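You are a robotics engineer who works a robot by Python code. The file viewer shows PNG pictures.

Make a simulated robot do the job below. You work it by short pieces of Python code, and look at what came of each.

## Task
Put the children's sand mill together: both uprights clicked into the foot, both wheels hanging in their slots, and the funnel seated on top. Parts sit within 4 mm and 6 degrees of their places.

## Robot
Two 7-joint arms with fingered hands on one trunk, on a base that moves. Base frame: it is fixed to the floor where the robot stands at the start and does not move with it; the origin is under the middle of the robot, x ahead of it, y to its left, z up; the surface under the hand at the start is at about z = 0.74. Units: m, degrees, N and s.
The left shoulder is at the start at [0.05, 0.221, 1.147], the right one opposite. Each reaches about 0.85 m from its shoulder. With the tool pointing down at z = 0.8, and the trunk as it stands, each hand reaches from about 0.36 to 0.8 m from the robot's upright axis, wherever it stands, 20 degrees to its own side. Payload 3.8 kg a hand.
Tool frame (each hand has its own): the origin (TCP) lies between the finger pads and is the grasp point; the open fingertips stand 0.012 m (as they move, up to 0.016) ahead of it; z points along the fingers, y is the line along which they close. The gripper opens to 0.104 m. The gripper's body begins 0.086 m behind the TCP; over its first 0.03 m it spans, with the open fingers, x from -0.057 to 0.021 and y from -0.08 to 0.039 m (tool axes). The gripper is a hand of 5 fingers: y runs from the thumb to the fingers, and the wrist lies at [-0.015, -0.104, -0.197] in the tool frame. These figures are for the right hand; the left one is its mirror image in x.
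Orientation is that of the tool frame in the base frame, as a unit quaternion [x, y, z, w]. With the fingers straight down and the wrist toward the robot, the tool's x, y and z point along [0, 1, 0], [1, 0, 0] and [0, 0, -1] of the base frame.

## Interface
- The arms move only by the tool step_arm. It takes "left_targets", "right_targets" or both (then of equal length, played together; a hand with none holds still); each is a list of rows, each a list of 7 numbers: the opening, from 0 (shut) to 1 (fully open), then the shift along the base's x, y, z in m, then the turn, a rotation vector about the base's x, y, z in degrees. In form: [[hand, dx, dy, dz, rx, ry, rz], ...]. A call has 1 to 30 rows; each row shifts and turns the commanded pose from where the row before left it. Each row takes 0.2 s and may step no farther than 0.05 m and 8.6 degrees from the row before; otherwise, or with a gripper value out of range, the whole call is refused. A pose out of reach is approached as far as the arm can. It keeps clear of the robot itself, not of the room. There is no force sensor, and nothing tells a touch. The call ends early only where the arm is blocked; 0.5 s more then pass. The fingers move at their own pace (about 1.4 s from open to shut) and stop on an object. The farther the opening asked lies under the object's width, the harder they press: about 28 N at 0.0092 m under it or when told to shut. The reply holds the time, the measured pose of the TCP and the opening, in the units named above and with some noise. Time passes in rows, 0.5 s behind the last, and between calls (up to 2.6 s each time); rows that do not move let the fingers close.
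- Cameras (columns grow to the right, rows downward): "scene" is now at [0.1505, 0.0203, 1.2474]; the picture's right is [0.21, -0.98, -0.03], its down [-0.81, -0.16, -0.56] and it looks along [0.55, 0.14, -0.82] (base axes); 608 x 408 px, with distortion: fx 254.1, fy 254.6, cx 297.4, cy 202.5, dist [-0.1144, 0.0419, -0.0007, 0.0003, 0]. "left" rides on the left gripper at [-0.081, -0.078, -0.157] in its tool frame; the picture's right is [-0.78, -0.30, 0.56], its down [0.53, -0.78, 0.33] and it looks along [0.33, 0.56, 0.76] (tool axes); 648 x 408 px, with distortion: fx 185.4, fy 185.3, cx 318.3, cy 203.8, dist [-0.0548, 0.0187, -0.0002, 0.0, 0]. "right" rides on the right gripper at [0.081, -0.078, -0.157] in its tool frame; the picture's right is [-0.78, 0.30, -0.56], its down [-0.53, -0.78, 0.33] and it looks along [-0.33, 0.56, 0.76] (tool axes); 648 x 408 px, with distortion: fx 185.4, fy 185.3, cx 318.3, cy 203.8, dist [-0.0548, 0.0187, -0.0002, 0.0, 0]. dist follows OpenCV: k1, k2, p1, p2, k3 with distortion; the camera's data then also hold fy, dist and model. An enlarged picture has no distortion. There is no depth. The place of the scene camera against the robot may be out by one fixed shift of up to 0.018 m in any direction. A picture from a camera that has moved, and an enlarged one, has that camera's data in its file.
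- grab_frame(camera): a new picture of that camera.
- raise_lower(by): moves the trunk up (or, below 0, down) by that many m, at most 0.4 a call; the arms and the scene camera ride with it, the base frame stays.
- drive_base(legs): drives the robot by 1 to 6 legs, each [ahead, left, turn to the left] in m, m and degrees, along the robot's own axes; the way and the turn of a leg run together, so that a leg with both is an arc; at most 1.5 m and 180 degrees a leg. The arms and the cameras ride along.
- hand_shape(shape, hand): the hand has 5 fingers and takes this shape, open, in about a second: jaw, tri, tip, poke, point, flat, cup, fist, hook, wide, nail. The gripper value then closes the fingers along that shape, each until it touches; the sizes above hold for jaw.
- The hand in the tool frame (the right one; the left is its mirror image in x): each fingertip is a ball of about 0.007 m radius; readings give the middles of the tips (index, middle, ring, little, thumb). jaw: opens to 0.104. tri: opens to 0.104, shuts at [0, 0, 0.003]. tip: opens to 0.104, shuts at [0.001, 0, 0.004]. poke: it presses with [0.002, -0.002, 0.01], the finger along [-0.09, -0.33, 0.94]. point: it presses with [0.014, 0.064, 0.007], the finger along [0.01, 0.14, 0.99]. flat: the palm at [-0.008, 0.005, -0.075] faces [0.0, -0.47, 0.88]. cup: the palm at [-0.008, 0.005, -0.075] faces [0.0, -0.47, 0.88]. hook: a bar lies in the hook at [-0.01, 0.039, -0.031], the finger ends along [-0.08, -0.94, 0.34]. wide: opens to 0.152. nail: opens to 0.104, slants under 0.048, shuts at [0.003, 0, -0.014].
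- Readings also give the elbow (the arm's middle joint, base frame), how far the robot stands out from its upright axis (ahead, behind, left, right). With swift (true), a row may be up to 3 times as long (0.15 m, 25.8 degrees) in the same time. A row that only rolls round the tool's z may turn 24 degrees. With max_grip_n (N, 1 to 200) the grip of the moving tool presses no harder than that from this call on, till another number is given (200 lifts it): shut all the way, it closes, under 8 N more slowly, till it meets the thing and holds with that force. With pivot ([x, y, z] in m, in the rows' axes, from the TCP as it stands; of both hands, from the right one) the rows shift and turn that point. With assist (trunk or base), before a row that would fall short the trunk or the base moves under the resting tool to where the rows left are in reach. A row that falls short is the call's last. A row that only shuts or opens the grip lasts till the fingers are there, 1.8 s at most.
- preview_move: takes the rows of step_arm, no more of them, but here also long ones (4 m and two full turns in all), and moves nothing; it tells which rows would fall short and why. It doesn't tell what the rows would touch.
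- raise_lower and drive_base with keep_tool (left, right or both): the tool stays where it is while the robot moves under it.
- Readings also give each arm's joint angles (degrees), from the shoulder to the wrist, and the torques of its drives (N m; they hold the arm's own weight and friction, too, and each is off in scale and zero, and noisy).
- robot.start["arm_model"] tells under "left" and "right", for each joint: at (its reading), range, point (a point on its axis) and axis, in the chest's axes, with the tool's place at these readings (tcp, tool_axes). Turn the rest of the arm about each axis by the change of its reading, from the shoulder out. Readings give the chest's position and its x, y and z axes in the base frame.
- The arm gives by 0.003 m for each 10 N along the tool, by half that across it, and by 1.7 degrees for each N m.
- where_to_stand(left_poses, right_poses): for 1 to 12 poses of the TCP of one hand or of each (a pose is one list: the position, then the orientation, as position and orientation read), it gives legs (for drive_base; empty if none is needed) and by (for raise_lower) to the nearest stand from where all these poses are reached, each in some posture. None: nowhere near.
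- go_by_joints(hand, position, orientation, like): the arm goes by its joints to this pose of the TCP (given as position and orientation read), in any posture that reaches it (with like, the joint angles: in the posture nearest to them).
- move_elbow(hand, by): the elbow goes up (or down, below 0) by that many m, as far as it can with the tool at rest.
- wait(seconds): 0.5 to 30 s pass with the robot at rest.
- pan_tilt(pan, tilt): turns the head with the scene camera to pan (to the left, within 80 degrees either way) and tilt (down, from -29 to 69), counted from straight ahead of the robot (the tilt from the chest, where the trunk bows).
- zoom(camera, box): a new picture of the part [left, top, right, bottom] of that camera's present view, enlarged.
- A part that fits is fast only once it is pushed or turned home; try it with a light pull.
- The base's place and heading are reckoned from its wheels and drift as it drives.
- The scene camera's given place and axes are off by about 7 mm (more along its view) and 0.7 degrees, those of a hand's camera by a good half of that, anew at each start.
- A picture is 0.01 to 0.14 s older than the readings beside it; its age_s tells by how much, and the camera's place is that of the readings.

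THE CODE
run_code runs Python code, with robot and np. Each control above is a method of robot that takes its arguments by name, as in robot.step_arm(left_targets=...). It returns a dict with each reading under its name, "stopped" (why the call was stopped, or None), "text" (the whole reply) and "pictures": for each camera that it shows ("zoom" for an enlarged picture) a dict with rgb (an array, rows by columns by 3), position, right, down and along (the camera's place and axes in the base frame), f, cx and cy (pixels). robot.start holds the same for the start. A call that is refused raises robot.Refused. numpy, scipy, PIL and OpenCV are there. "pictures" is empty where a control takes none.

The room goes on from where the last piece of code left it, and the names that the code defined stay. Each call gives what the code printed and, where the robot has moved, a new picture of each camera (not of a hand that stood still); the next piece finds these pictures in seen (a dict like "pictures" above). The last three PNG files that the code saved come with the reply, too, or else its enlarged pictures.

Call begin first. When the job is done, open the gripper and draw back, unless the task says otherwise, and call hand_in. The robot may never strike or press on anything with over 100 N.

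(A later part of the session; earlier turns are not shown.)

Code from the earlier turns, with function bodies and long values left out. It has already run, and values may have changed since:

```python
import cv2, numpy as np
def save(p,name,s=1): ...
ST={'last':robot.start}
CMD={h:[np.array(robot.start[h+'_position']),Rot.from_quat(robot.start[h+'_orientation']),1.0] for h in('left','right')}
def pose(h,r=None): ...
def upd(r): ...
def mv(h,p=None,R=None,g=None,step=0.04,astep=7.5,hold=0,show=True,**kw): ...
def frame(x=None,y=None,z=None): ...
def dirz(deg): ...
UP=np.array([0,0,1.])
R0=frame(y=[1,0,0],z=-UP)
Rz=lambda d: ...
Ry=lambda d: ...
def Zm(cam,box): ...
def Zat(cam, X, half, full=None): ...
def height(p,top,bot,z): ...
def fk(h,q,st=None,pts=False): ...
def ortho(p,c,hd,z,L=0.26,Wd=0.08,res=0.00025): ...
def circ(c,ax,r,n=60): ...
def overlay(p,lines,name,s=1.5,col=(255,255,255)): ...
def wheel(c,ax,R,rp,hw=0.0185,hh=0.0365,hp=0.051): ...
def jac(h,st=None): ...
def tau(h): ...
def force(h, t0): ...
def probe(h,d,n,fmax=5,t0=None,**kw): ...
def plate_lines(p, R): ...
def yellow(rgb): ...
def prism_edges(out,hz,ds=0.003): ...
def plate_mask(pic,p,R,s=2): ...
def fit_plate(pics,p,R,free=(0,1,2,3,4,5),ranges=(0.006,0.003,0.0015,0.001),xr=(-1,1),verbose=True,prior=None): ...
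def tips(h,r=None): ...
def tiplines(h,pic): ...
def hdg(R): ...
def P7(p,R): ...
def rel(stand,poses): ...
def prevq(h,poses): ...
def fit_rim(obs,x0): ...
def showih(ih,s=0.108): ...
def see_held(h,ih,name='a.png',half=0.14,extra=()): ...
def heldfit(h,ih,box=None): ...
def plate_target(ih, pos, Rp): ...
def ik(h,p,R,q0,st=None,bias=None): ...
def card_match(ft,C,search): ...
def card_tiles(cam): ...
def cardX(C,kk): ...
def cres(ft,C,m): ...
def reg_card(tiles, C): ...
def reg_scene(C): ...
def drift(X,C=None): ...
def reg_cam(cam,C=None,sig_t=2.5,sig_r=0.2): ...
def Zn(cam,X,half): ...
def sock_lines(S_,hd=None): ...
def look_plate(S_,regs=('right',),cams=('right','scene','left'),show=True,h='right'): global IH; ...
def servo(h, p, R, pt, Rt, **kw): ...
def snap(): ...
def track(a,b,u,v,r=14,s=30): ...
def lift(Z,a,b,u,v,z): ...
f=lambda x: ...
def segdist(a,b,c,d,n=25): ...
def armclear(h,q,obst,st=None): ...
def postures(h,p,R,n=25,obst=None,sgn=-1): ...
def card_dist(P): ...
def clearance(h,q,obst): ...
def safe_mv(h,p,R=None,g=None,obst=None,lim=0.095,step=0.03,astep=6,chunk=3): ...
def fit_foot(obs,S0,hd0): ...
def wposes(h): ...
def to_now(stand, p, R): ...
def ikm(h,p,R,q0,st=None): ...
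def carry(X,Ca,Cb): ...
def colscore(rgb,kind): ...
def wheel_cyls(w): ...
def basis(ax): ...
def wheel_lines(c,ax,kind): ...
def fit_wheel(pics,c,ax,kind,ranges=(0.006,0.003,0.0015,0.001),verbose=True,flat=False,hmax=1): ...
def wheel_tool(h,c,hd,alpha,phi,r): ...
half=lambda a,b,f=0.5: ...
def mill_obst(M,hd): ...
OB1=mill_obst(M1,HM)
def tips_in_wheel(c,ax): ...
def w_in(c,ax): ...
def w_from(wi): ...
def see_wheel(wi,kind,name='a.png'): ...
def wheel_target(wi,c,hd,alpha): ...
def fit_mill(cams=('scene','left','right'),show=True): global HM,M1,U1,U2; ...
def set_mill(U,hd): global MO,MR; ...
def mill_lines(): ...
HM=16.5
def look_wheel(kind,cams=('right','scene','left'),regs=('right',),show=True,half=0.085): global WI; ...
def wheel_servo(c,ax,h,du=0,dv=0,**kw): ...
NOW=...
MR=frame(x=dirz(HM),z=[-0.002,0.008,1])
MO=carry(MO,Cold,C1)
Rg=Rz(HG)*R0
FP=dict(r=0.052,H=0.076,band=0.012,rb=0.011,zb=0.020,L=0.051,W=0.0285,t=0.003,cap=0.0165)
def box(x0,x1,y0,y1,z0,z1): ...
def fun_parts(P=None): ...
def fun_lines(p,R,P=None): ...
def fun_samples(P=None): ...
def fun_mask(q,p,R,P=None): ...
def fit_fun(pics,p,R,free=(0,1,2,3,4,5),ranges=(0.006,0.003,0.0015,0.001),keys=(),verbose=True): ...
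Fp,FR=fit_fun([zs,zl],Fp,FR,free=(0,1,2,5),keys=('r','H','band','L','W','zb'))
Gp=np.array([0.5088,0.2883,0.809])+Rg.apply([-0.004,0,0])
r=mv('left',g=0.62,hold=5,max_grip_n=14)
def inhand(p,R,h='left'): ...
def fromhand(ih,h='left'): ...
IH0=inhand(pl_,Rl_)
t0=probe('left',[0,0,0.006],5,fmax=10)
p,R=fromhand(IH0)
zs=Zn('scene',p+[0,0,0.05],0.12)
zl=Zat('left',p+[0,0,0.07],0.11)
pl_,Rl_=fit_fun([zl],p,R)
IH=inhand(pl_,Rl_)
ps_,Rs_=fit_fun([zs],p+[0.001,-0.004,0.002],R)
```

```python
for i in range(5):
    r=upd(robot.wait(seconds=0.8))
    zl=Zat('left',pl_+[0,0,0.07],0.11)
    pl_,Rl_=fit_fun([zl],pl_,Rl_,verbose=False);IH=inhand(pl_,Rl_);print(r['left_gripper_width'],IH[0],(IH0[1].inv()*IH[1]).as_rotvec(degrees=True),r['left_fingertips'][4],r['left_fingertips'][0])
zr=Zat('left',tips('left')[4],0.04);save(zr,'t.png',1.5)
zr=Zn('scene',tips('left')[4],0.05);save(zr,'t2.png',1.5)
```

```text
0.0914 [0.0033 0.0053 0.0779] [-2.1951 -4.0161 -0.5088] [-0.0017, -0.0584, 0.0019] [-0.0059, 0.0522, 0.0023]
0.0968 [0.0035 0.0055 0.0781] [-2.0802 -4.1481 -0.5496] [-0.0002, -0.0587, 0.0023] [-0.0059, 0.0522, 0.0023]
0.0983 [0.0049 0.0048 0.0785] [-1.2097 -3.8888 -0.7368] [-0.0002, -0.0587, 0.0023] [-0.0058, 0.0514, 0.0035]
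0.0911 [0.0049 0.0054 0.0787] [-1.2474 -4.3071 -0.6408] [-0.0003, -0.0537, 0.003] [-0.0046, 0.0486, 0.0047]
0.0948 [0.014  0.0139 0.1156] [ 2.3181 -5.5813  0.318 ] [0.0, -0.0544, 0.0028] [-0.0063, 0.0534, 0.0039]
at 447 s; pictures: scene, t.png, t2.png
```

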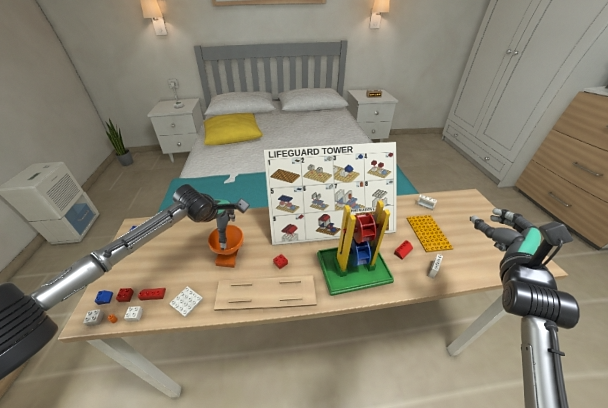

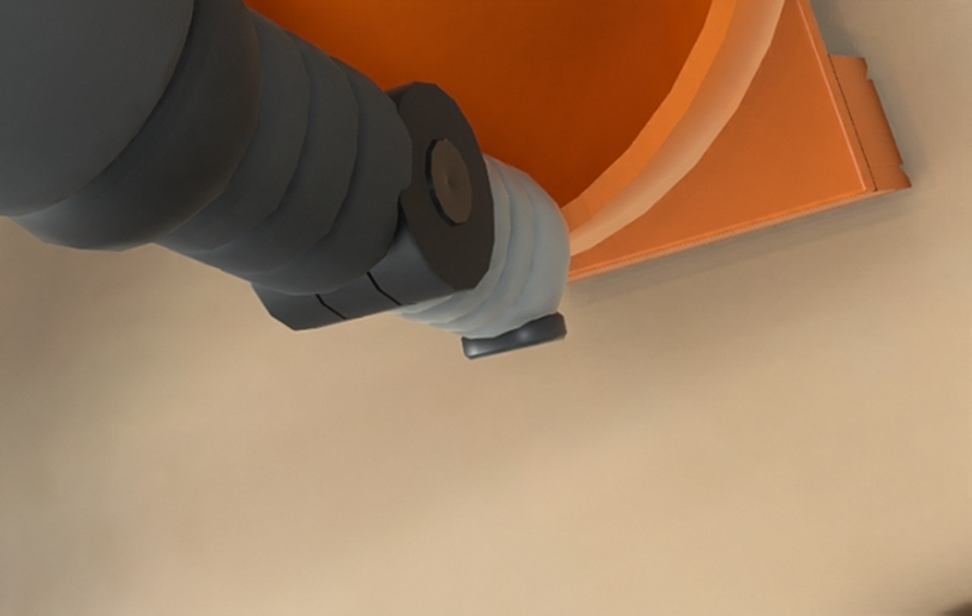

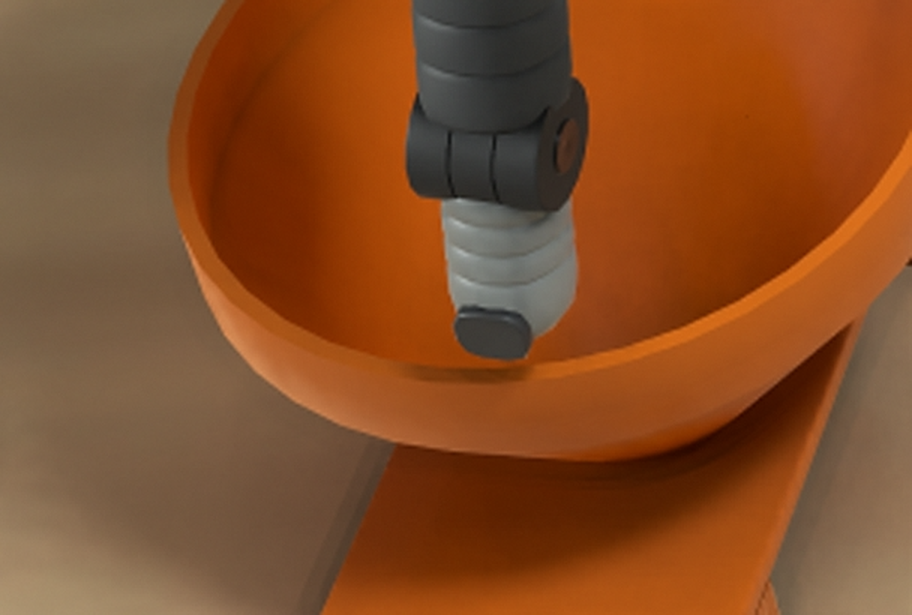

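```python
mv('left',CMD['left'][0]+[0,0,0.01],g=0.70,hold=3)
zs=Zn('scene',Fp+[0,0,0.05],0.12); zl=Zat('left',Fp+[0,0,0.07],0.11)
Fp,FR=fit_fun([zs],Fp,FR,free=(0,1,5),ranges=(0.012,0.006,0.003,0.0015,0.001))
pl_,Rl_=fit_fun([zl],Fp+[-0.001,0.004,-0.0025],FR,free=(0,1,2,5))
overlay(zs,fun_lines(Fp,FR),'zs.png')
c=pose('left')[0]+[0,0,0.025]
zr=Zat('right',c,0.13);save(zr,'zr.png',1.5)
zl2=Zat('left',c,0.11);overlay(zl2,tiplines('left',zl2),'zl.png')
```

```text
left p [0.5085 0.2823 0.8501] err mm [-0.6 -2.   1.1] rot err [-0.08  0.08 -0.06] w 0.1061 q [49.4, 43.2, -53.9, 79.3, 37.2, -56.0, 39.0] t 448.3
fun n [153] med 0.08 p [0.5091 0.2873 0.74  ] hd -0.94 z [0. 0. 1.] {}
fun n [85] med 0.07 p [0.5074 0.2908 0.7373] hd -0.74 z [0. 0. 1.] {}
at 448 s; pictures: scene, left, zs.png, zr.png, zl.png
```

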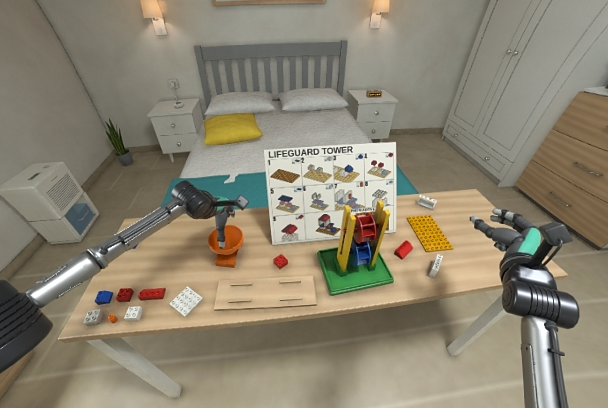

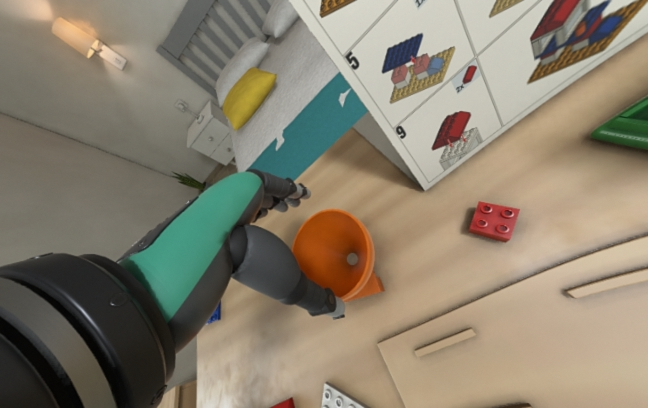

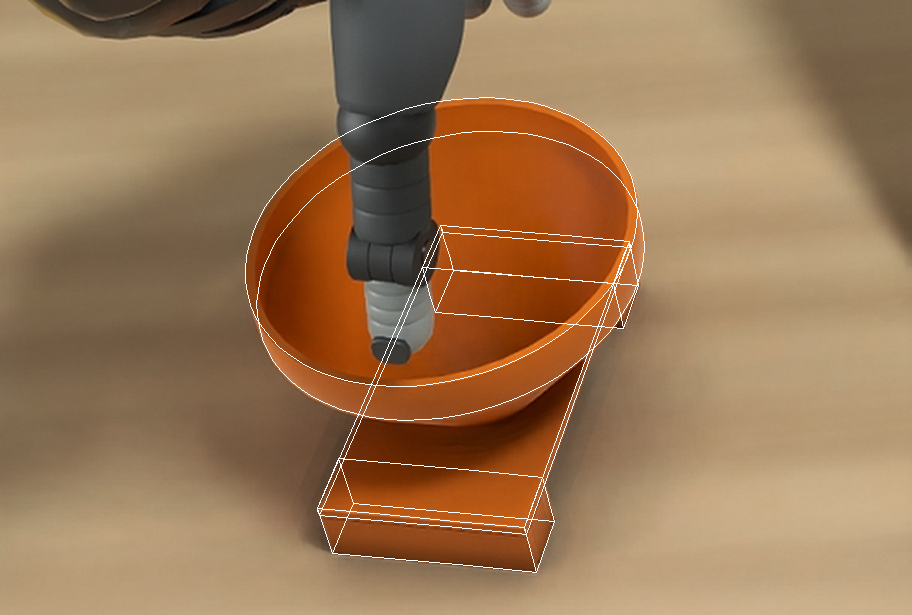

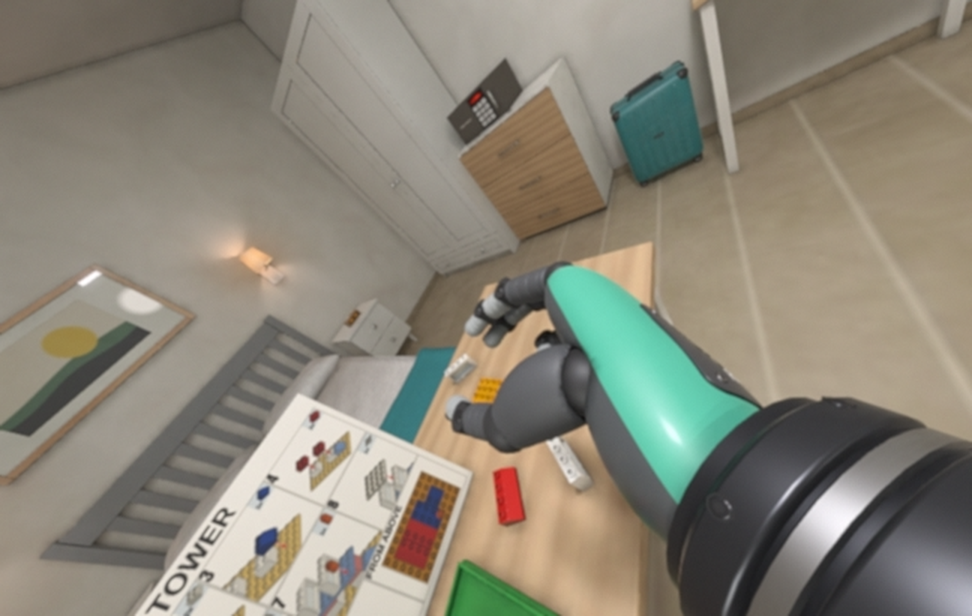

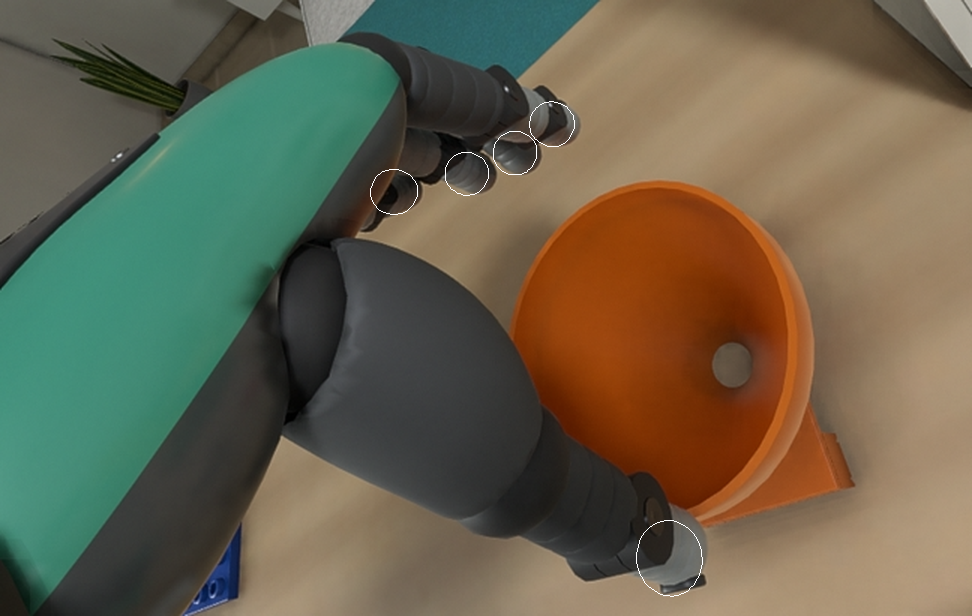

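```python
qR=np.array(ST['last']['right_joint angles'])
for hd,cu,cv,cz in [(60,-0.11,-0.29,0.99),(65,-0.09,-0.29,0.99),(55,-0.13,-0.27,0.99)]:
    Ro=frame(x=UP,y=dirz(HM+hd-90))
    cam=MO+cu*dirz(HM)+cv*dirz(HM+90);cam[2]=cz
    po=cam-Ro.apply([0.081,-0.078,-0.157])
    q,e,m=ikm('right',po,Ro,qR);print(po,MR.inv().apply(po-MO),np.round(q),round(e,1),round(m),clearance('right',q,OB1),card_dist(np.array([po+Ro.apply([0,0.04,0])])),prevq('right',[(po,Ro)]))
```

```text
[ 0.5778 -0.2688  0.909 ] [ 0.036  -0.1943  0.1512] [ 54.  21.  -6.  11. 124. -61. -30.] 13.3 9 (np.float64(0.285), np.float64(0.336), np.float64(0.906)) 0.11513373441719481 right hand would fall short: row 1 (row 1: the arm is stretched; short by 0.011 m and 4.0 degrees; the last pose is in reach with the trunk moved by -0.1 m; with assist the robot looks for a place from which the rows are in reach)
[ 0.5848 -0.2538  0.909 ] [ 0.047  -0.1819  0.1513] [ 55.  21. -15.  11. 129. -61. -28.] 23.5 9 (np.float64(0.274), np.float64(0.327), np.float64(0.914)) 0.10075266417202688 right hand would fall short: row 1 (row 1: the arm is stretched; short by 0.019 m and 7.0 degrees; the last pose is in reach with the trunk moved by -0.15 m; with assist the robot looks for a place from which the rows are in reach)
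[ 0.5642 -0.2656  0.909 ] [ 0.0239 -0.1874  0.1513] [ 44.  17.  14.  26. 107. -59. -24.] 0.0 24 (np.float64(0.285), np.float64(0.336), np.float64(0.894)) 0.12581026461614367 every row is in reach
at 448 s; pictures: scene
```

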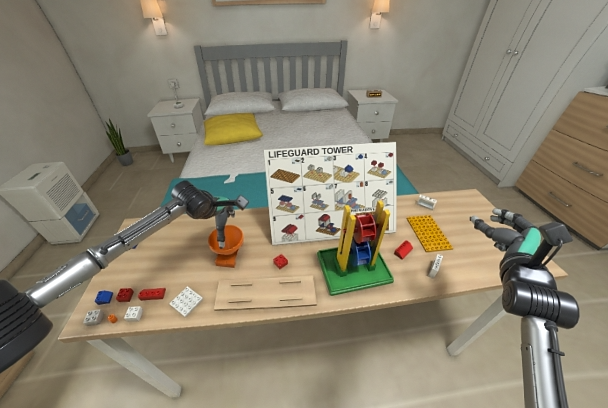

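```python
Ro=frame(x=UP,y=dirz(HM+55-90));cam=MO-0.15*dirz(HM)-0.27*dirz(HM+90);cam[2]=0.99;po=cam-Ro.apply([0.081,-0.078,-0.157])
safe_mv('right',po,Ro)
NOW['right']=reg_cam('right')
c=pose('left')[0]+[0,0,0.0]
zr=Zn('right',c,0.14);save(zr,'zr.png',1.5)
```

```text
[ 0.473 -0.322  0.977] [ -3.  21.   9. 107.  14. -21.  93.] [-0.08 -0.32  0.96] (np.float64(0.3), np.float64(0.474), np.float64(0.957))
[ 0.504 -0.3    0.948] [ 10.  48. -19.  88.  37.   4.  98.] [-0.02 -0.42  1.03] (np.float64(0.298), np.float64(0.425), np.float64(0.955))
[ 0.535 -0.279  0.919] [ 42.  49. -62.  57.  25.  35. 128.] [ 0.07 -0.42  1.07] (np.float64(0.298), np.float64(0.371), np.float64(0.907))
[ 0.545 -0.271  0.909] [ 50.  40. -69.  39.  19.  47. 136.] [ 0.11 -0.38  1.07] (np.float64(0.297), np.float64(0.35), np.float64(0.893))
right n [104, 119] res 0.08 d [-0.0936 -0.0676 -0.0752] [-0.3236 -5.2458  0.3057]
at 453 s; pictures: scene, right, zr.png
```

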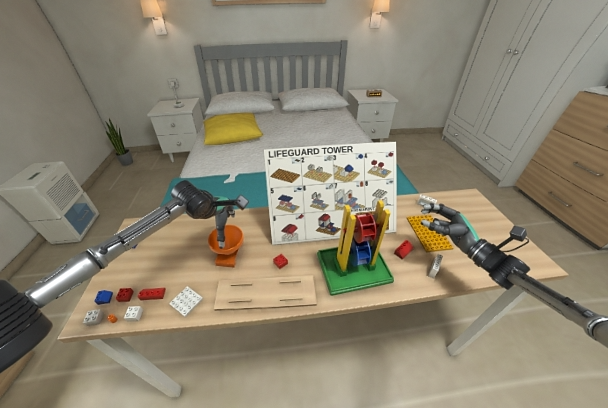

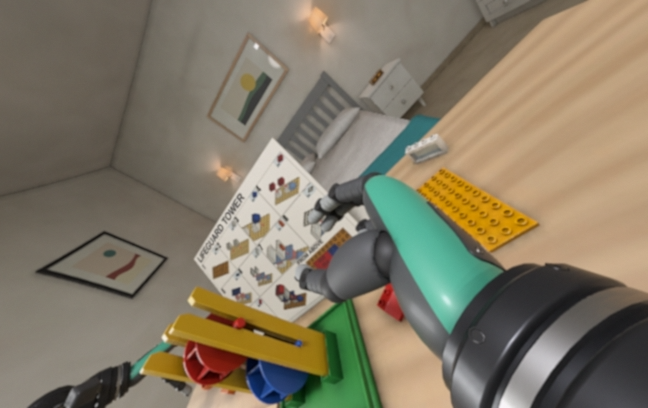

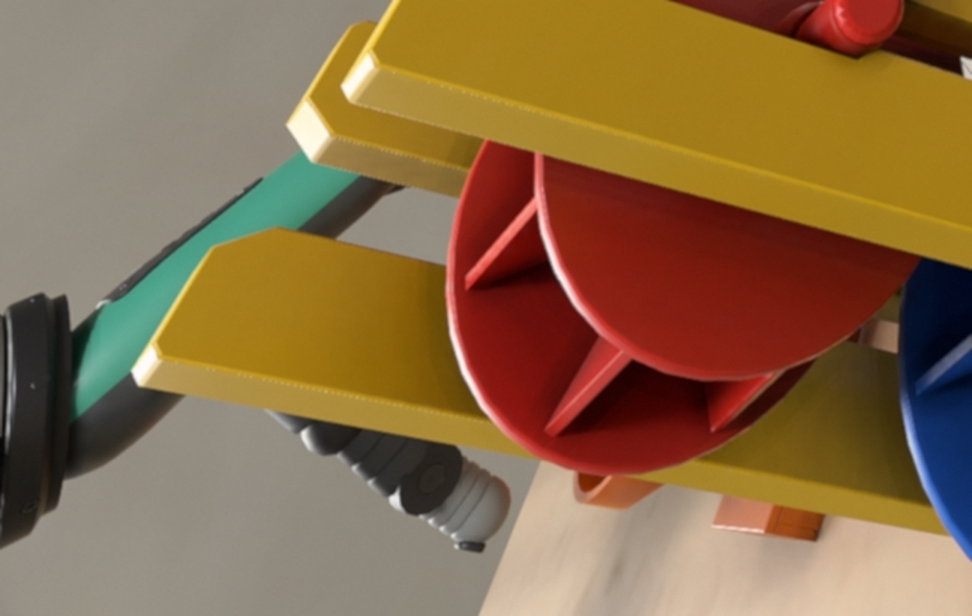

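```python
mv('left',CMD['left'][0]+[0,0,0.07])
zs=Zn('scene',Fp+[0,0,0.04],0.085)
L=fun_lines(Fp,FR)[:2]+[circ(Fp+[0,0,0.02],UP,r) for r in (0.012,0.02,0.028)]
overlay(zs,L,'zs.png'); save(zs,'zs0.png',1.5)
zl=Zat('left',Fp+[0,0,0.05],0.09);save(zl,'zl.png',1.5)
```

```text
left p [0.5077 0.28   0.9181] err mm [-1.4 -4.3 -0.9] rot err [-0.08  0.08 -0.06] w 0.1065 q [53.3, 45.8, -50.9, 86.0, 40.8, -64.8, 38.0] t 453.5
at 454 s; pictures: scene, left, zs.png, zs0.png, zl.png
```

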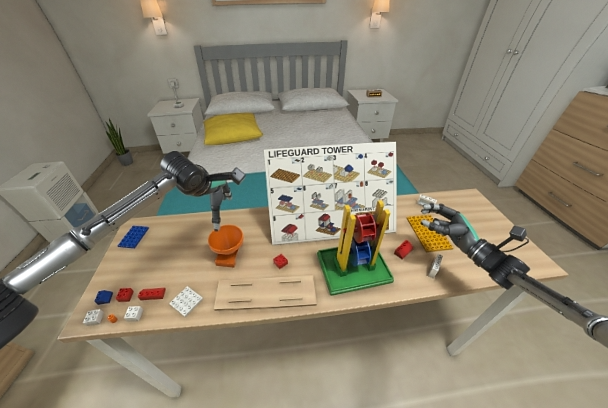

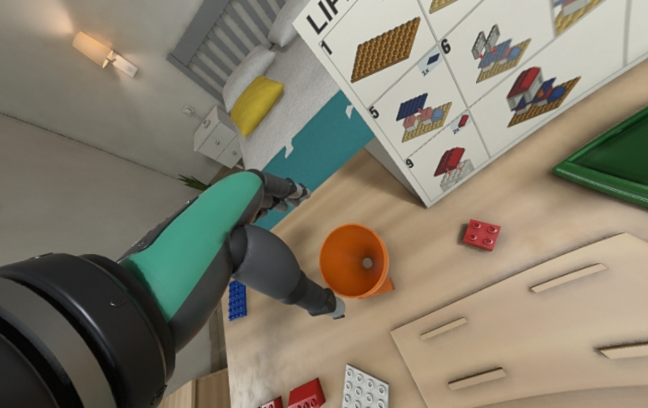

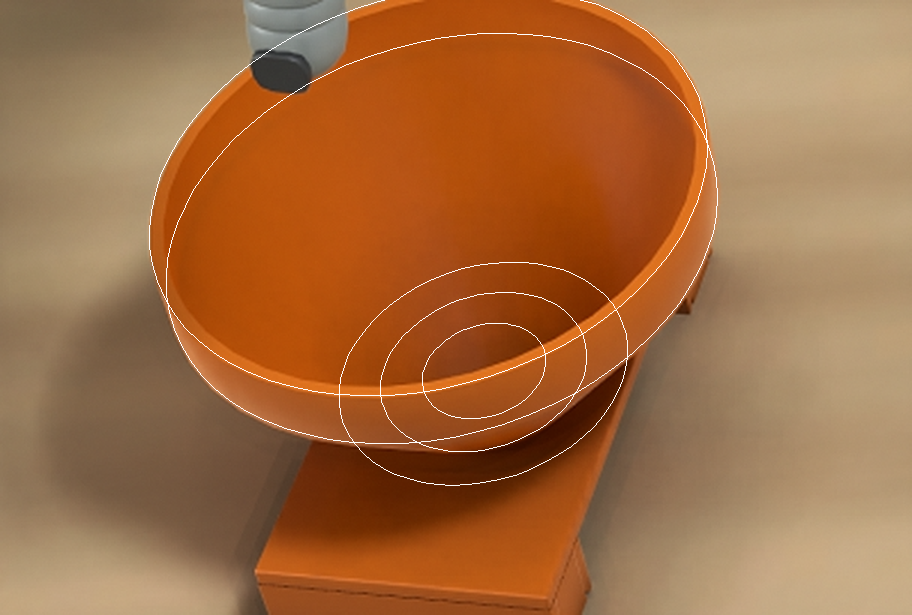

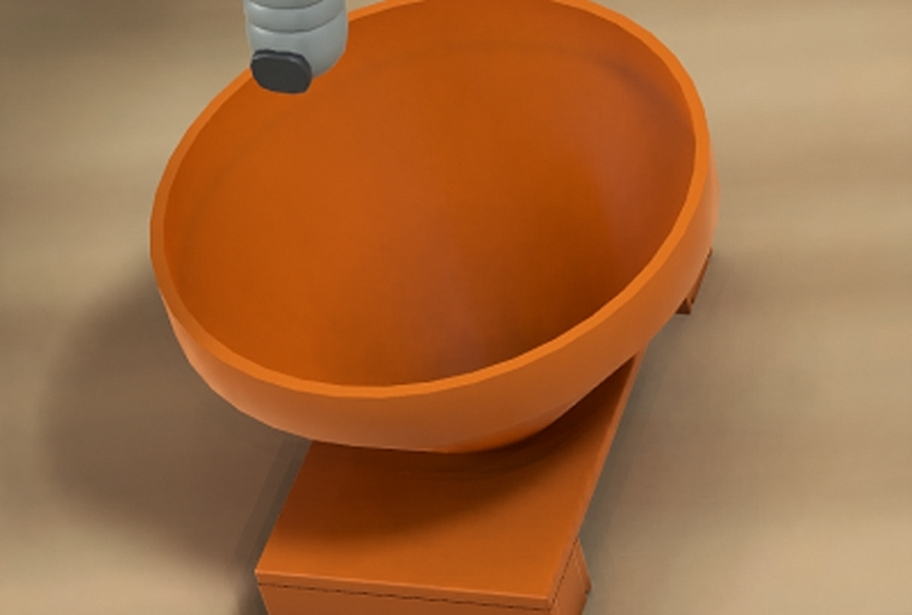

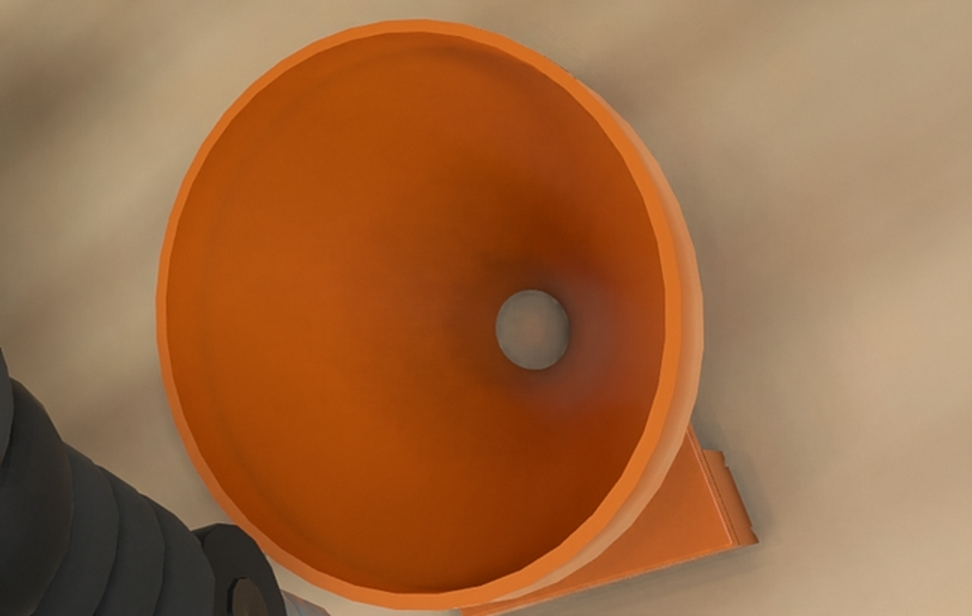

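```python
FP['rb']=0.020
Fr=np.array([0.5076,0.2908,0.738]);FRr=Rz(-0.8)
PITCH=36
Rgl=Ry(-PITCH)*R0   # in funnel frame
print(Rgl.as_matrix())
gl=np.array([-0.0435,0,0.054])-Rgl.apply([0,0,0.003])
def hand_for(p,R): return p+R.apply(gl),R*Rgl
gp,gR=hand_for(Fr,FRr)
Tf=MO+MR.apply([0,0,0.220-0.017]);TR=MR*Rz(-90)
tp,tR=hand_for(Tf,TR)
print(gp,tp)
way=[(gp-gR.apply([0,0,0.10]),gR),(gp,gR),(gp+[0,0,0.27],gR),(0.5*(gp+tp)+[0,0,0.16],Rz(-37)*gR),(tp+[0,0,0.05],tR),(tp,tR)]
print(prevq('left',way))
q=np.array(ST['last']['left_joint angles'])
for p,R in way:
    q,e,m=ikm('left',p,R,q);print(np.round(p,3),np.round(q),round(e,1),round(m),clearance('left',q,OB1))
```

```text
[[ 0.      0.809   0.5878]
 [ 1.      0.      0.    ]
 [ 0.      0.5878 -0.809 ]]
[0.4623 0.2914 0.7944] [ 0.475  -0.0485  1.0153]
every row is in reach
[0.404 0.292 0.875] [ -2.  60. -27. 114. -31. -33.  88.] 0.0 30 (np.float64(0.444), np.float64(0.427), np.float64(0.974))
[0.462 0.291 0.794] [  4.  34. -20.  89. -34. -16.  70.] 0.0 55 (np.float64(0.413), np.float64(0.342), np.float64(0.893))
[0.462 0.291 1.064] [ 18.  60. -16. 122.  17. -48.  49.] 0.0 22 (np.float64(0.453), np.float64(0.463), np.float64(1.087))
[0.469 0.121 1.065] [ 37.  47. -31. 111.  58. -37.   1.] 0.0 33 (np.float64(0.388), np.float64(0.405), np.float64(1.066))
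[ 0.475 -0.048  1.065] [ 59.  23. -47.  79. 101. -49. -49.] 0.0 46 (np.float64(0.275), np.float64(0.312), np.float64(1.086))
[ 0.475 -0.048  1.015] [ 52.  19. -43.  76.  98. -50. -56.] 0.0 42 (np.float64(0.245), np.float64(0.287), np.float64(1.057))
at 454 s; pictures: scene
```

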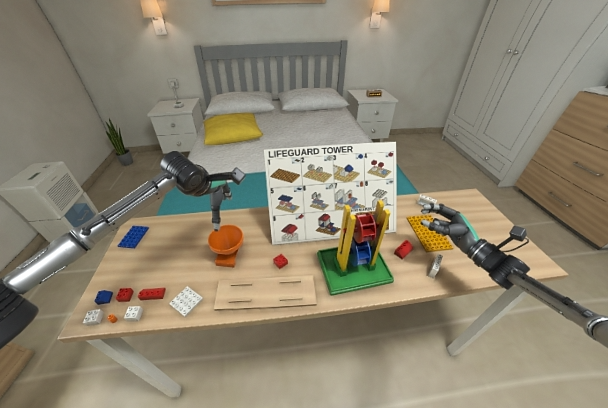

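```python
r=upd(robot.hand_shape(shape='tri',hand='left'));CMD['left'][2]=1.0
mv('left',g=0.34,hold=4)
safe_mv('left',gp-gR.apply([0,0,0.11])+[0.03,0,0.02],gR)
mv('left',gp-gR.apply([0,0,0.05]),gR,step=0.02,hold=2)
print(ST['last']['left_fingertips'])
zl=Zat('left',Fr+[-0.02,0,0.06],0.11)
pl_,Rl_=fit_fun([zl],Fr,FRr,free=(0,1,2,5))
overlay(zl,fun_lines(pl_,Rl_)[:2]+tiplines('left',zl),'zl.png')
zs=Zn('scene',Fp+[-0.02,0,0.06],0.12);overlay(zs,tiplines('left',zs),'zs.png')
```

```text
left p [0.5076 0.2799 0.9181] err mm [-1.5 -4.4 -0.9] rot err [-0.08  0.08 -0.06] w 0.0341 q [53.3, 45.8, -50.9, 86.0, 40.8, -64.8, 38.0] t 457.1
[0.474 0.288 0.912] [ 40.  58. -50. 104.  23. -50.  55.] [0.04 0.47 1.1 ] (np.float64(0.389), np.float64(0.371), np.float64(1.076))
[0.439 0.291 0.906] [ 20.  65. -42. 113. -10. -38.  79.] [-0.02  0.48  1.1 ] (np.float64(0.417), np.float64(0.408), np.float64(1.024))
[0.428 0.292 0.903] [ 12.  65. -38. 114. -24. -36.  89.] [-0.03  0.49  1.09] (np.float64(0.432), np.float64(0.421), np.float64(1.004))
left p [0.4332 0.2896 0.8365] err mm [ 0.2 -2.2  1.6] rot err [-0.21  0.1   0.39] w 0.0347 q [9.3, 55.2, -38.5, 102.9, -37.9, -31.1, 95.1] t 461.4
[[-0.0095, 0.0243, 0.0045], [0.0083, 0.0249, 0.0042], [0.0249, -0.0072, -0.0547], [0.0353, -0.0099, -0.0625], [-0.0008, -0.0257, 0.0026]]
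fun n [161] med 0.1 p [0.5079 0.291  0.7391] hd -0.93 z [0. 0. 1.] {}
at 461 s; pictures: scene, left, zl.png, zs.png
```

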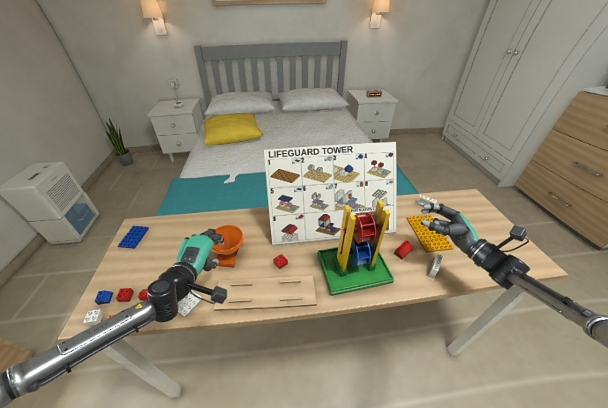

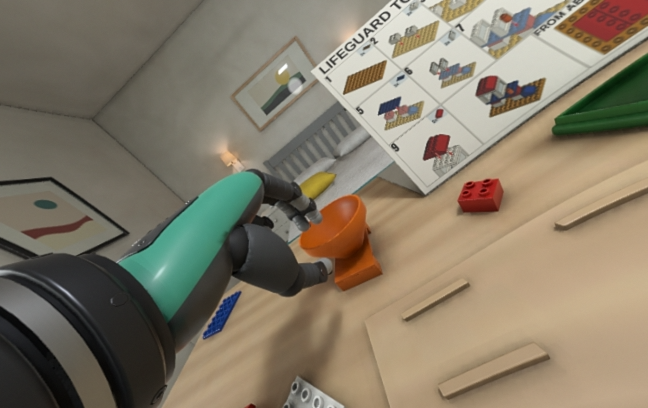

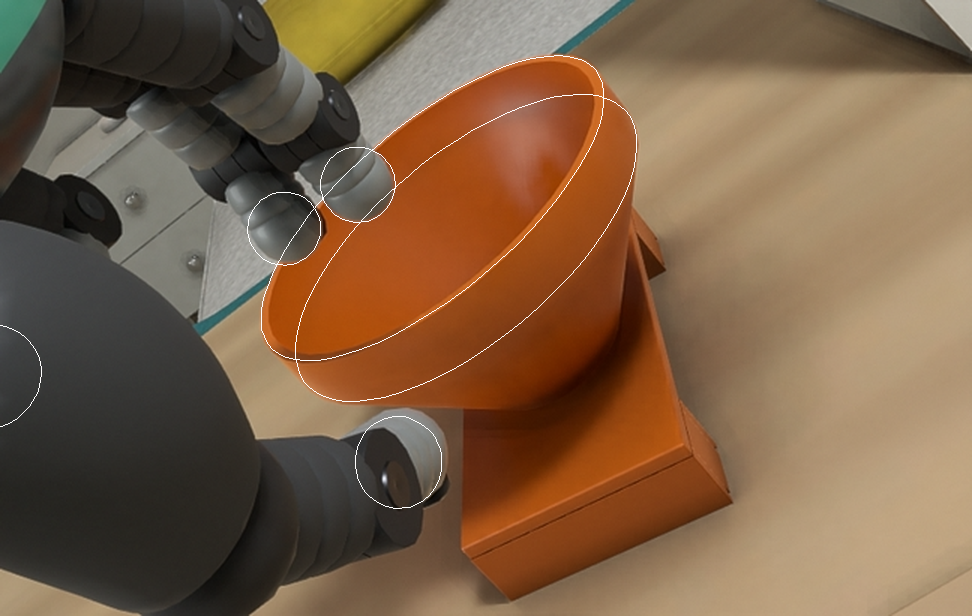

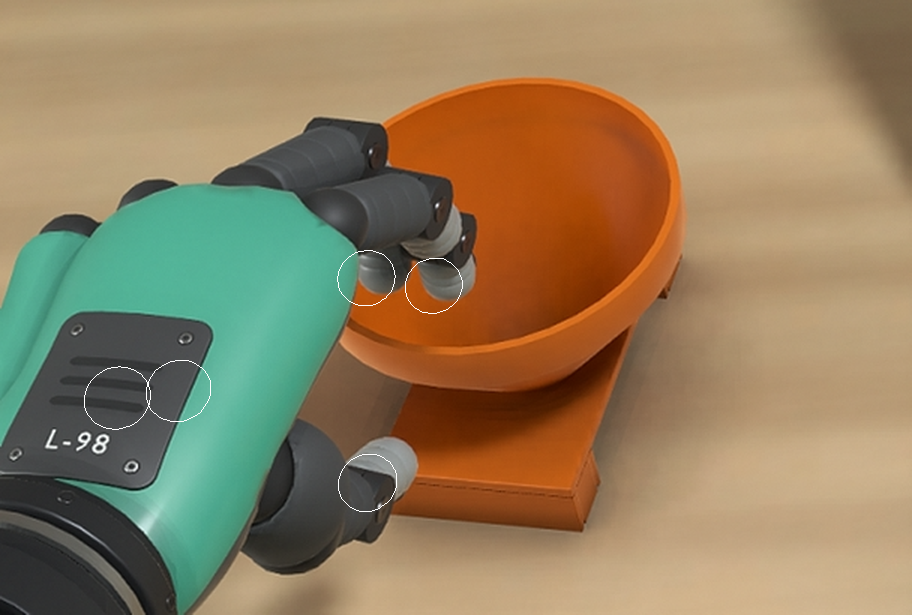

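```python
gp,gR=hand_for(pl_,Rl_);gpc=gp+[0,0.0015,-0.0012]
mv('left',gpc-gR.apply([0,0,0.04]),gR)
t0=probe('left',gR.apply([0,0,0.01]),4,fmax=5)
r=mv('left',g=0.17,hold=2,max_grip_n=12)
r=mv('left',g=0.0,hold=4,max_grip_n=12)
IH0=inhand(pl_,Rl_)
for i in range(4):
    r=upd(robot.wait(seconds=0.5))
    zl=Zat('left',pl_+[-0.01,0,0.045],0.1)
    pl_,Rl_=fit_fun([zl],pl_,Rl_,verbose=(i==3));IH=inhand(pl_,Rl_);print(r['left_gripper_width'],IH[0],(IH0[1].inv()*IH[1]).as_rotvec(degrees=True),r['left_fingertips'][4],r['left_fingertips'][0],force('left',t0))
overlay(zl,fun_lines(pl_,Rl_)[:2]+tiplines('left',zl),'zl.png')
zs=Zn('scene',Fp+[-0.02,0,0.05],0.11);overlay(zs,fun_lines(Fp,FR)[:2],'zs.png')
```

```text
left p [0.4387 0.2925 0.8289] err mm [-0.4 -1.1  2.2] rot err [-0.19  0.08 -0.07] w 0.0347 q [9.8, 53.7, -38.3, 100.2, -39.5, -29.0, 95.8] t 462.2
cmd [0.445  0.2935 0.8186] err [ 0.1 -2.9  0.4] rot [-0.2  0.1 -0.1] F [0. 0. 0.] w 0.0347
cmd [0.4509 0.2934 0.8105] err [ 0.5 -2.2  1.6] rot [-0.2  0.1 -0.1] F [ 0.2  0.  -0.1] w 0.0347
cmd [0.4567 0.2933 0.8024] err [ 0.5 -0.5  2.2] rot [-0.2  0.1 -0.1] F [ 1.9 -0.5 -0.6] w 0.0347
cmd [0.4626 0.2932 0.7943] err [1.3 0.5 1.7] rot [-0.2  0.1 -0.1] F [ 3.1 -0.6 -1.2] w 0.0347
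left p [0.4636 0.2939 0.7962] err mm [1.  0.7 1.9] rot err [-0.19  0.08 -0.07] w 0.017 q [13.3, 46.4, -38.7, 89.3, -46.0, -23.9, 98.4] t 466.8
left p [0.4636 0.2937 0.796 ] err mm [1.  0.5 1.7] rot err [-0.13  0.18  0.03] w 0.0011 q [13.3, 46.4, -38.8, 89.2, -45.9, -23.8, 98.4] t 469.0
0.0006 [-0.0036  0.0008  0.0714] [ 0.8548  0.0615 -3.9719] [0.0008, -0.0087, 0.0026] [-0.0093, 0.0056, 0.0037] [ 3.4069 -0.8692 -1.3336]
0.0006 [-0.0037  0.0008  0.0714] [ 0.8696  0.0716 -3.9962] [0.0008, -0.0087, 0.0026] [-0.0093, 0.0056, 0.0037] [ 2.112  -0.8446 -0.721 ]
0.0006 [-0.0037  0.0008  0.0713] [ 0.8626  0.07   -3.9703] [0.0008, -0.0087, 0.0026] [-0.0093, 0.0056, 0.0037] [ 3.5265 -0.9971 -1.2451]
fun n [120] med 0.09 p [0.5062 0.2894 0.7388] hd -4.8 z [-0.0026 -0.0145  0.9999] {}
0.0006 [-0.0036  0.0008  0.0714] [ 0.8532  0.0693 -3.9545] [0.0008, -0.0087, 0.0026] [-0.0093, 0.0056, 0.0037] [ 2.6485 -0.798  -0.854 ]
at 471 s; pictures: scene, left, zl.png, zs.png
```

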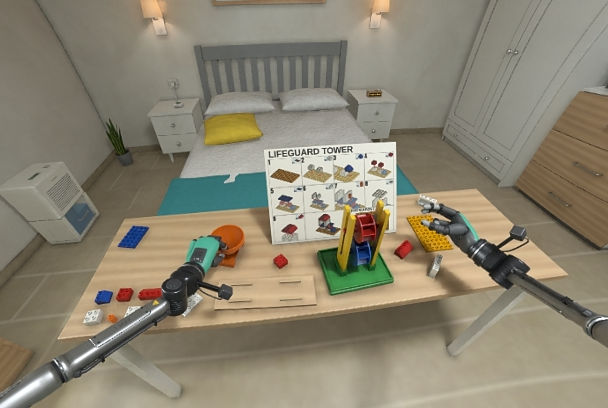

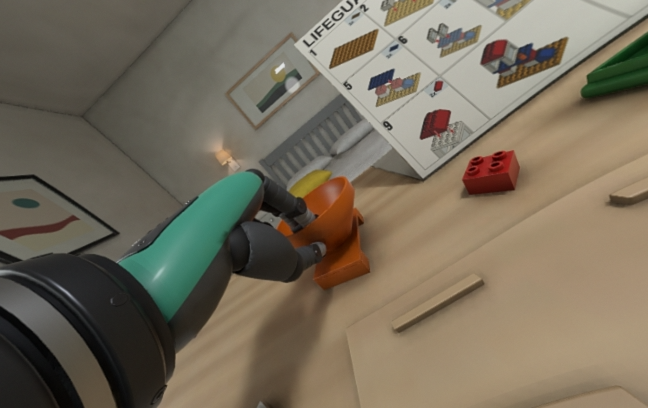

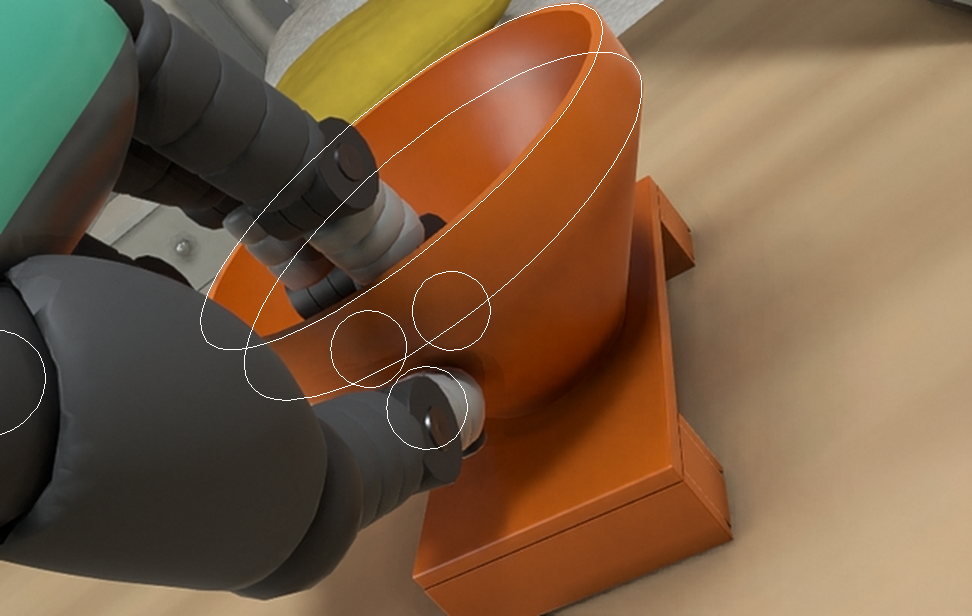

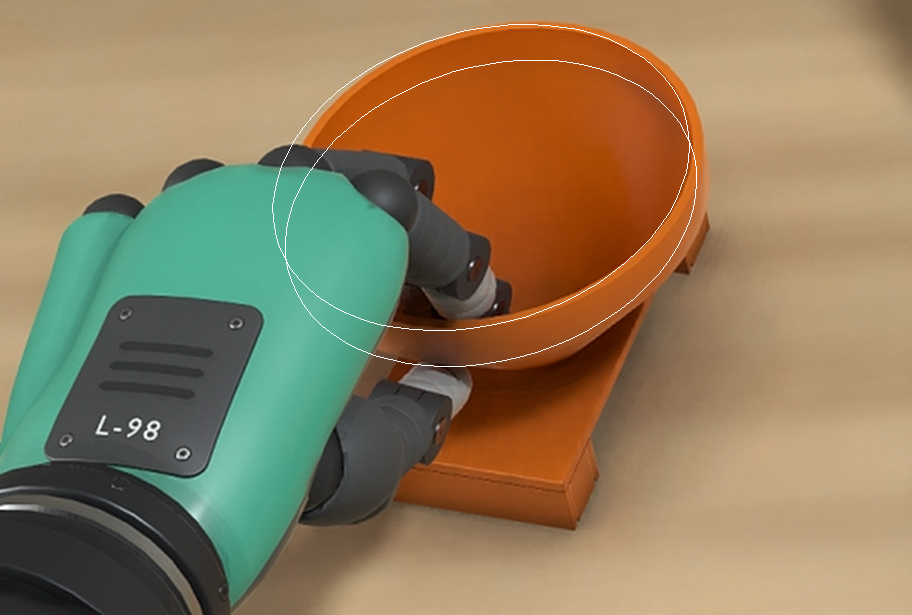

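```python
IH0=inhand(pl_,Rl_);IH=IH0
def look(show=False,half=0.1):
    global IH,pl_,Rl_,zl
    p,R=fromhand(IH);zl=Zat('left',p+R.apply([-0.01,0,0.04]),half)
    pl_,Rl_=fit_fun([zl],p,R,verbose=show,ranges=(0.01,0.006,0.003,0.0015,0.001));IH=inhand(pl_,Rl_);r=ST['last']
    print(r['time_s'],r['left_gripper_width'],IH[0],(IH0[1].inv()*IH[1]).as_rotvec(degrees=True),'z',pl_[2].round(4),r['left_fingertips'][4],r['left_fingertips'][0])
for i in range(3):
    mv('left',CMD['left'][0]+[0,0,0.004],show=False);look()
for i in range(4):
    upd(robot.wait(seconds=1.5));look(i==3)
overlay(zl,fun_lines(pl_,Rl_),'zl.png')
```

```text
471.6 0.0006 [-0.0018  0.0036  0.0718] [ 0.0885 -0.0199  0.0196] z 0.7428 [0.0008, -0.0087, 0.0026] [-0.0093, 0.0056, 0.0037]
472.1 0.0006 [-0.0022  0.001   0.0712] [0.0946 0.0079 0.0103] z 0.745 [0.0008, -0.0087, 0.0026] [-0.0093, 0.0056, 0.0037]
472.6 0.0006 [-0.0037  0.0024  0.0729] [ 0.2056  0.1491 -0.1387] z 0.7497 [0.0008, -0.0087, 0.0026] [-0.0093, 0.0056, 0.0037]
474.1 0.0006 [-0.0037  0.0025  0.0729] [ 0.2463  0.0626 -0.0725] z 0.7495 [0.0008, -0.0087, 0.0026] [-0.0093, 0.0056, 0.0037]
475.6 0.0006 [-0.0036  0.0025  0.0728] [ 0.2733  0.0822 -0.0388] z 0.7496 [0.0008, -0.0087, 0.0026] [-0.0093, 0.0056, 0.0037]
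477.1 0.0006 [-0.0036  0.0025  0.0729] [ 0.2289  0.0583 -0.0672] z 0.7495 [0.0008, -0.0087, 0.0026] [-0.0093, 0.0056, 0.0037]
fun n [122] med 0.13 p [0.5071 0.2878 0.7495] hd -4.99 z [ 0.0022 -0.0179  0.9998] {}
478.6 0.0006 [-0.0036  0.0025  0.0729] [ 0.2436  0.0466 -0.0892] z 0.7495 [0.0008, -0.0087, 0.0026] [-0.0093, 0.0056, 0.0037]
at 479 s; pictures: scene, left, zl.png
```

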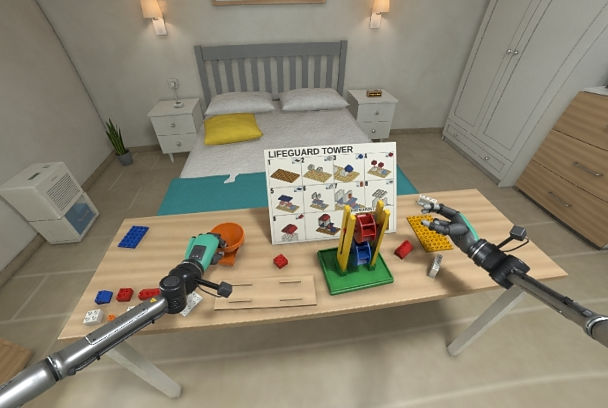

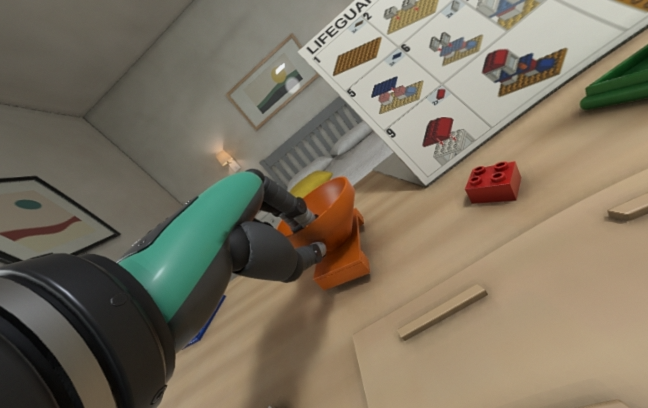

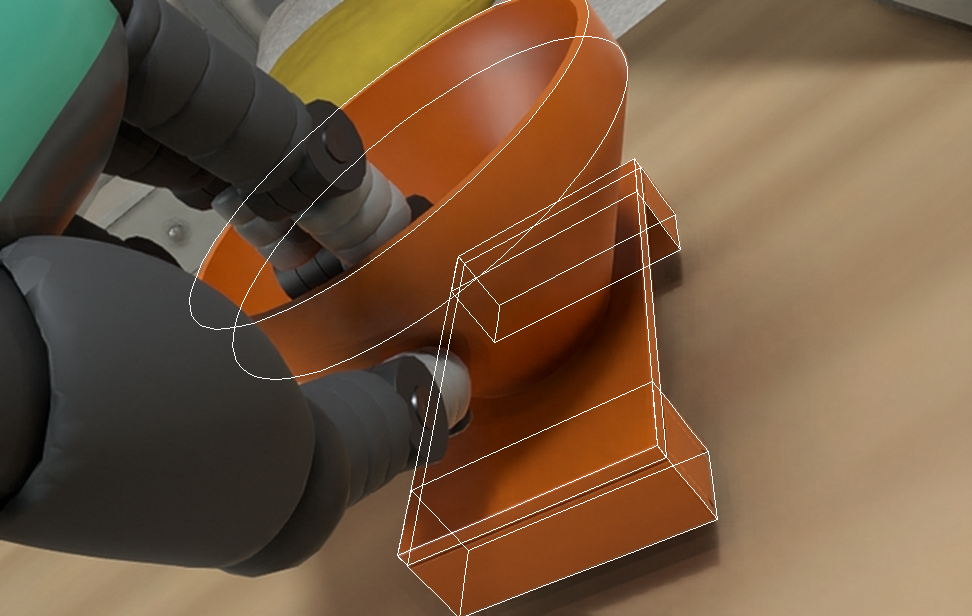

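```python
mv('left',CMD['left'][0]+[0,0,0.05],step=0.01);look()
mv('left',np.array([0.463,0.293,1.075]),step=0.02);look()
def fun_to(pt,Rt,**kw):
    p,R=fromhand(IH);return servo('left',p,R,pt,Rt,**kw)
fun_to(np.array([0.48,0.10,1.02]),Rz(-45),step=0.02,astep=4,hold=2);look(True)
```

```text
left p [0.4611 0.2917 0.8561] err mm [-1.5 -1.5 -0.2] rot err [-0.16  0.26 -0.15] w 0.0009 q [16.2, 55.3, -40.9, 100.8, -30.0, -29.9, 89.5] t 480.1
480.1 0.0009 [-0.004   0.0025  0.0722] [-0.4741  1.2806 -1.4489] z 0.799 [-0.0006, -0.0087, 0.0037] [-0.0093, 0.0056, 0.0037]
left p [0.4613 0.2896 1.0757] err mm [-1.7 -3.4  0.7] rot err [-0.21  0.26  0.  ] w 0.0002 q [38.1, 74.4, -39.7, 122.7, 15.7, -44.8, 66.6] t 482.7
482.7 0.0002 [-0.003   0.003   0.0735] [-0.8361  0.3102 -0.96  ] z 1.0178 [-0.0006, -0.0087, 0.0037] [-0.0093, 0.0056, 0.0037]
left p [0.4466 0.1332 1.0781] err mm [-2.  -2.2  1.3] rot err [ 0.21 -0.09  0.47] w 0.0014 q [60.6, 66.1, -61.8, 115.2, 62.2, -20.5, 15.6] t 485.3
fun n [124] med 0.09 p [0.4808 0.1043 1.0197] hd -43.66 z [ 0.0108 -0.0229  0.9997] {}
485.3 0.0014 [-0.0007  0.0013  0.0736] [-0.7525  1.8318 -0.1129] z 1.0197 [-0.0006, -0.0087, 0.0037] [-0.0084, 0.005, 0.0042]
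at 485 s; pictures: scene, left, 1412_zoom.png, 1415_zoom.png, 1418_zoom.png
```

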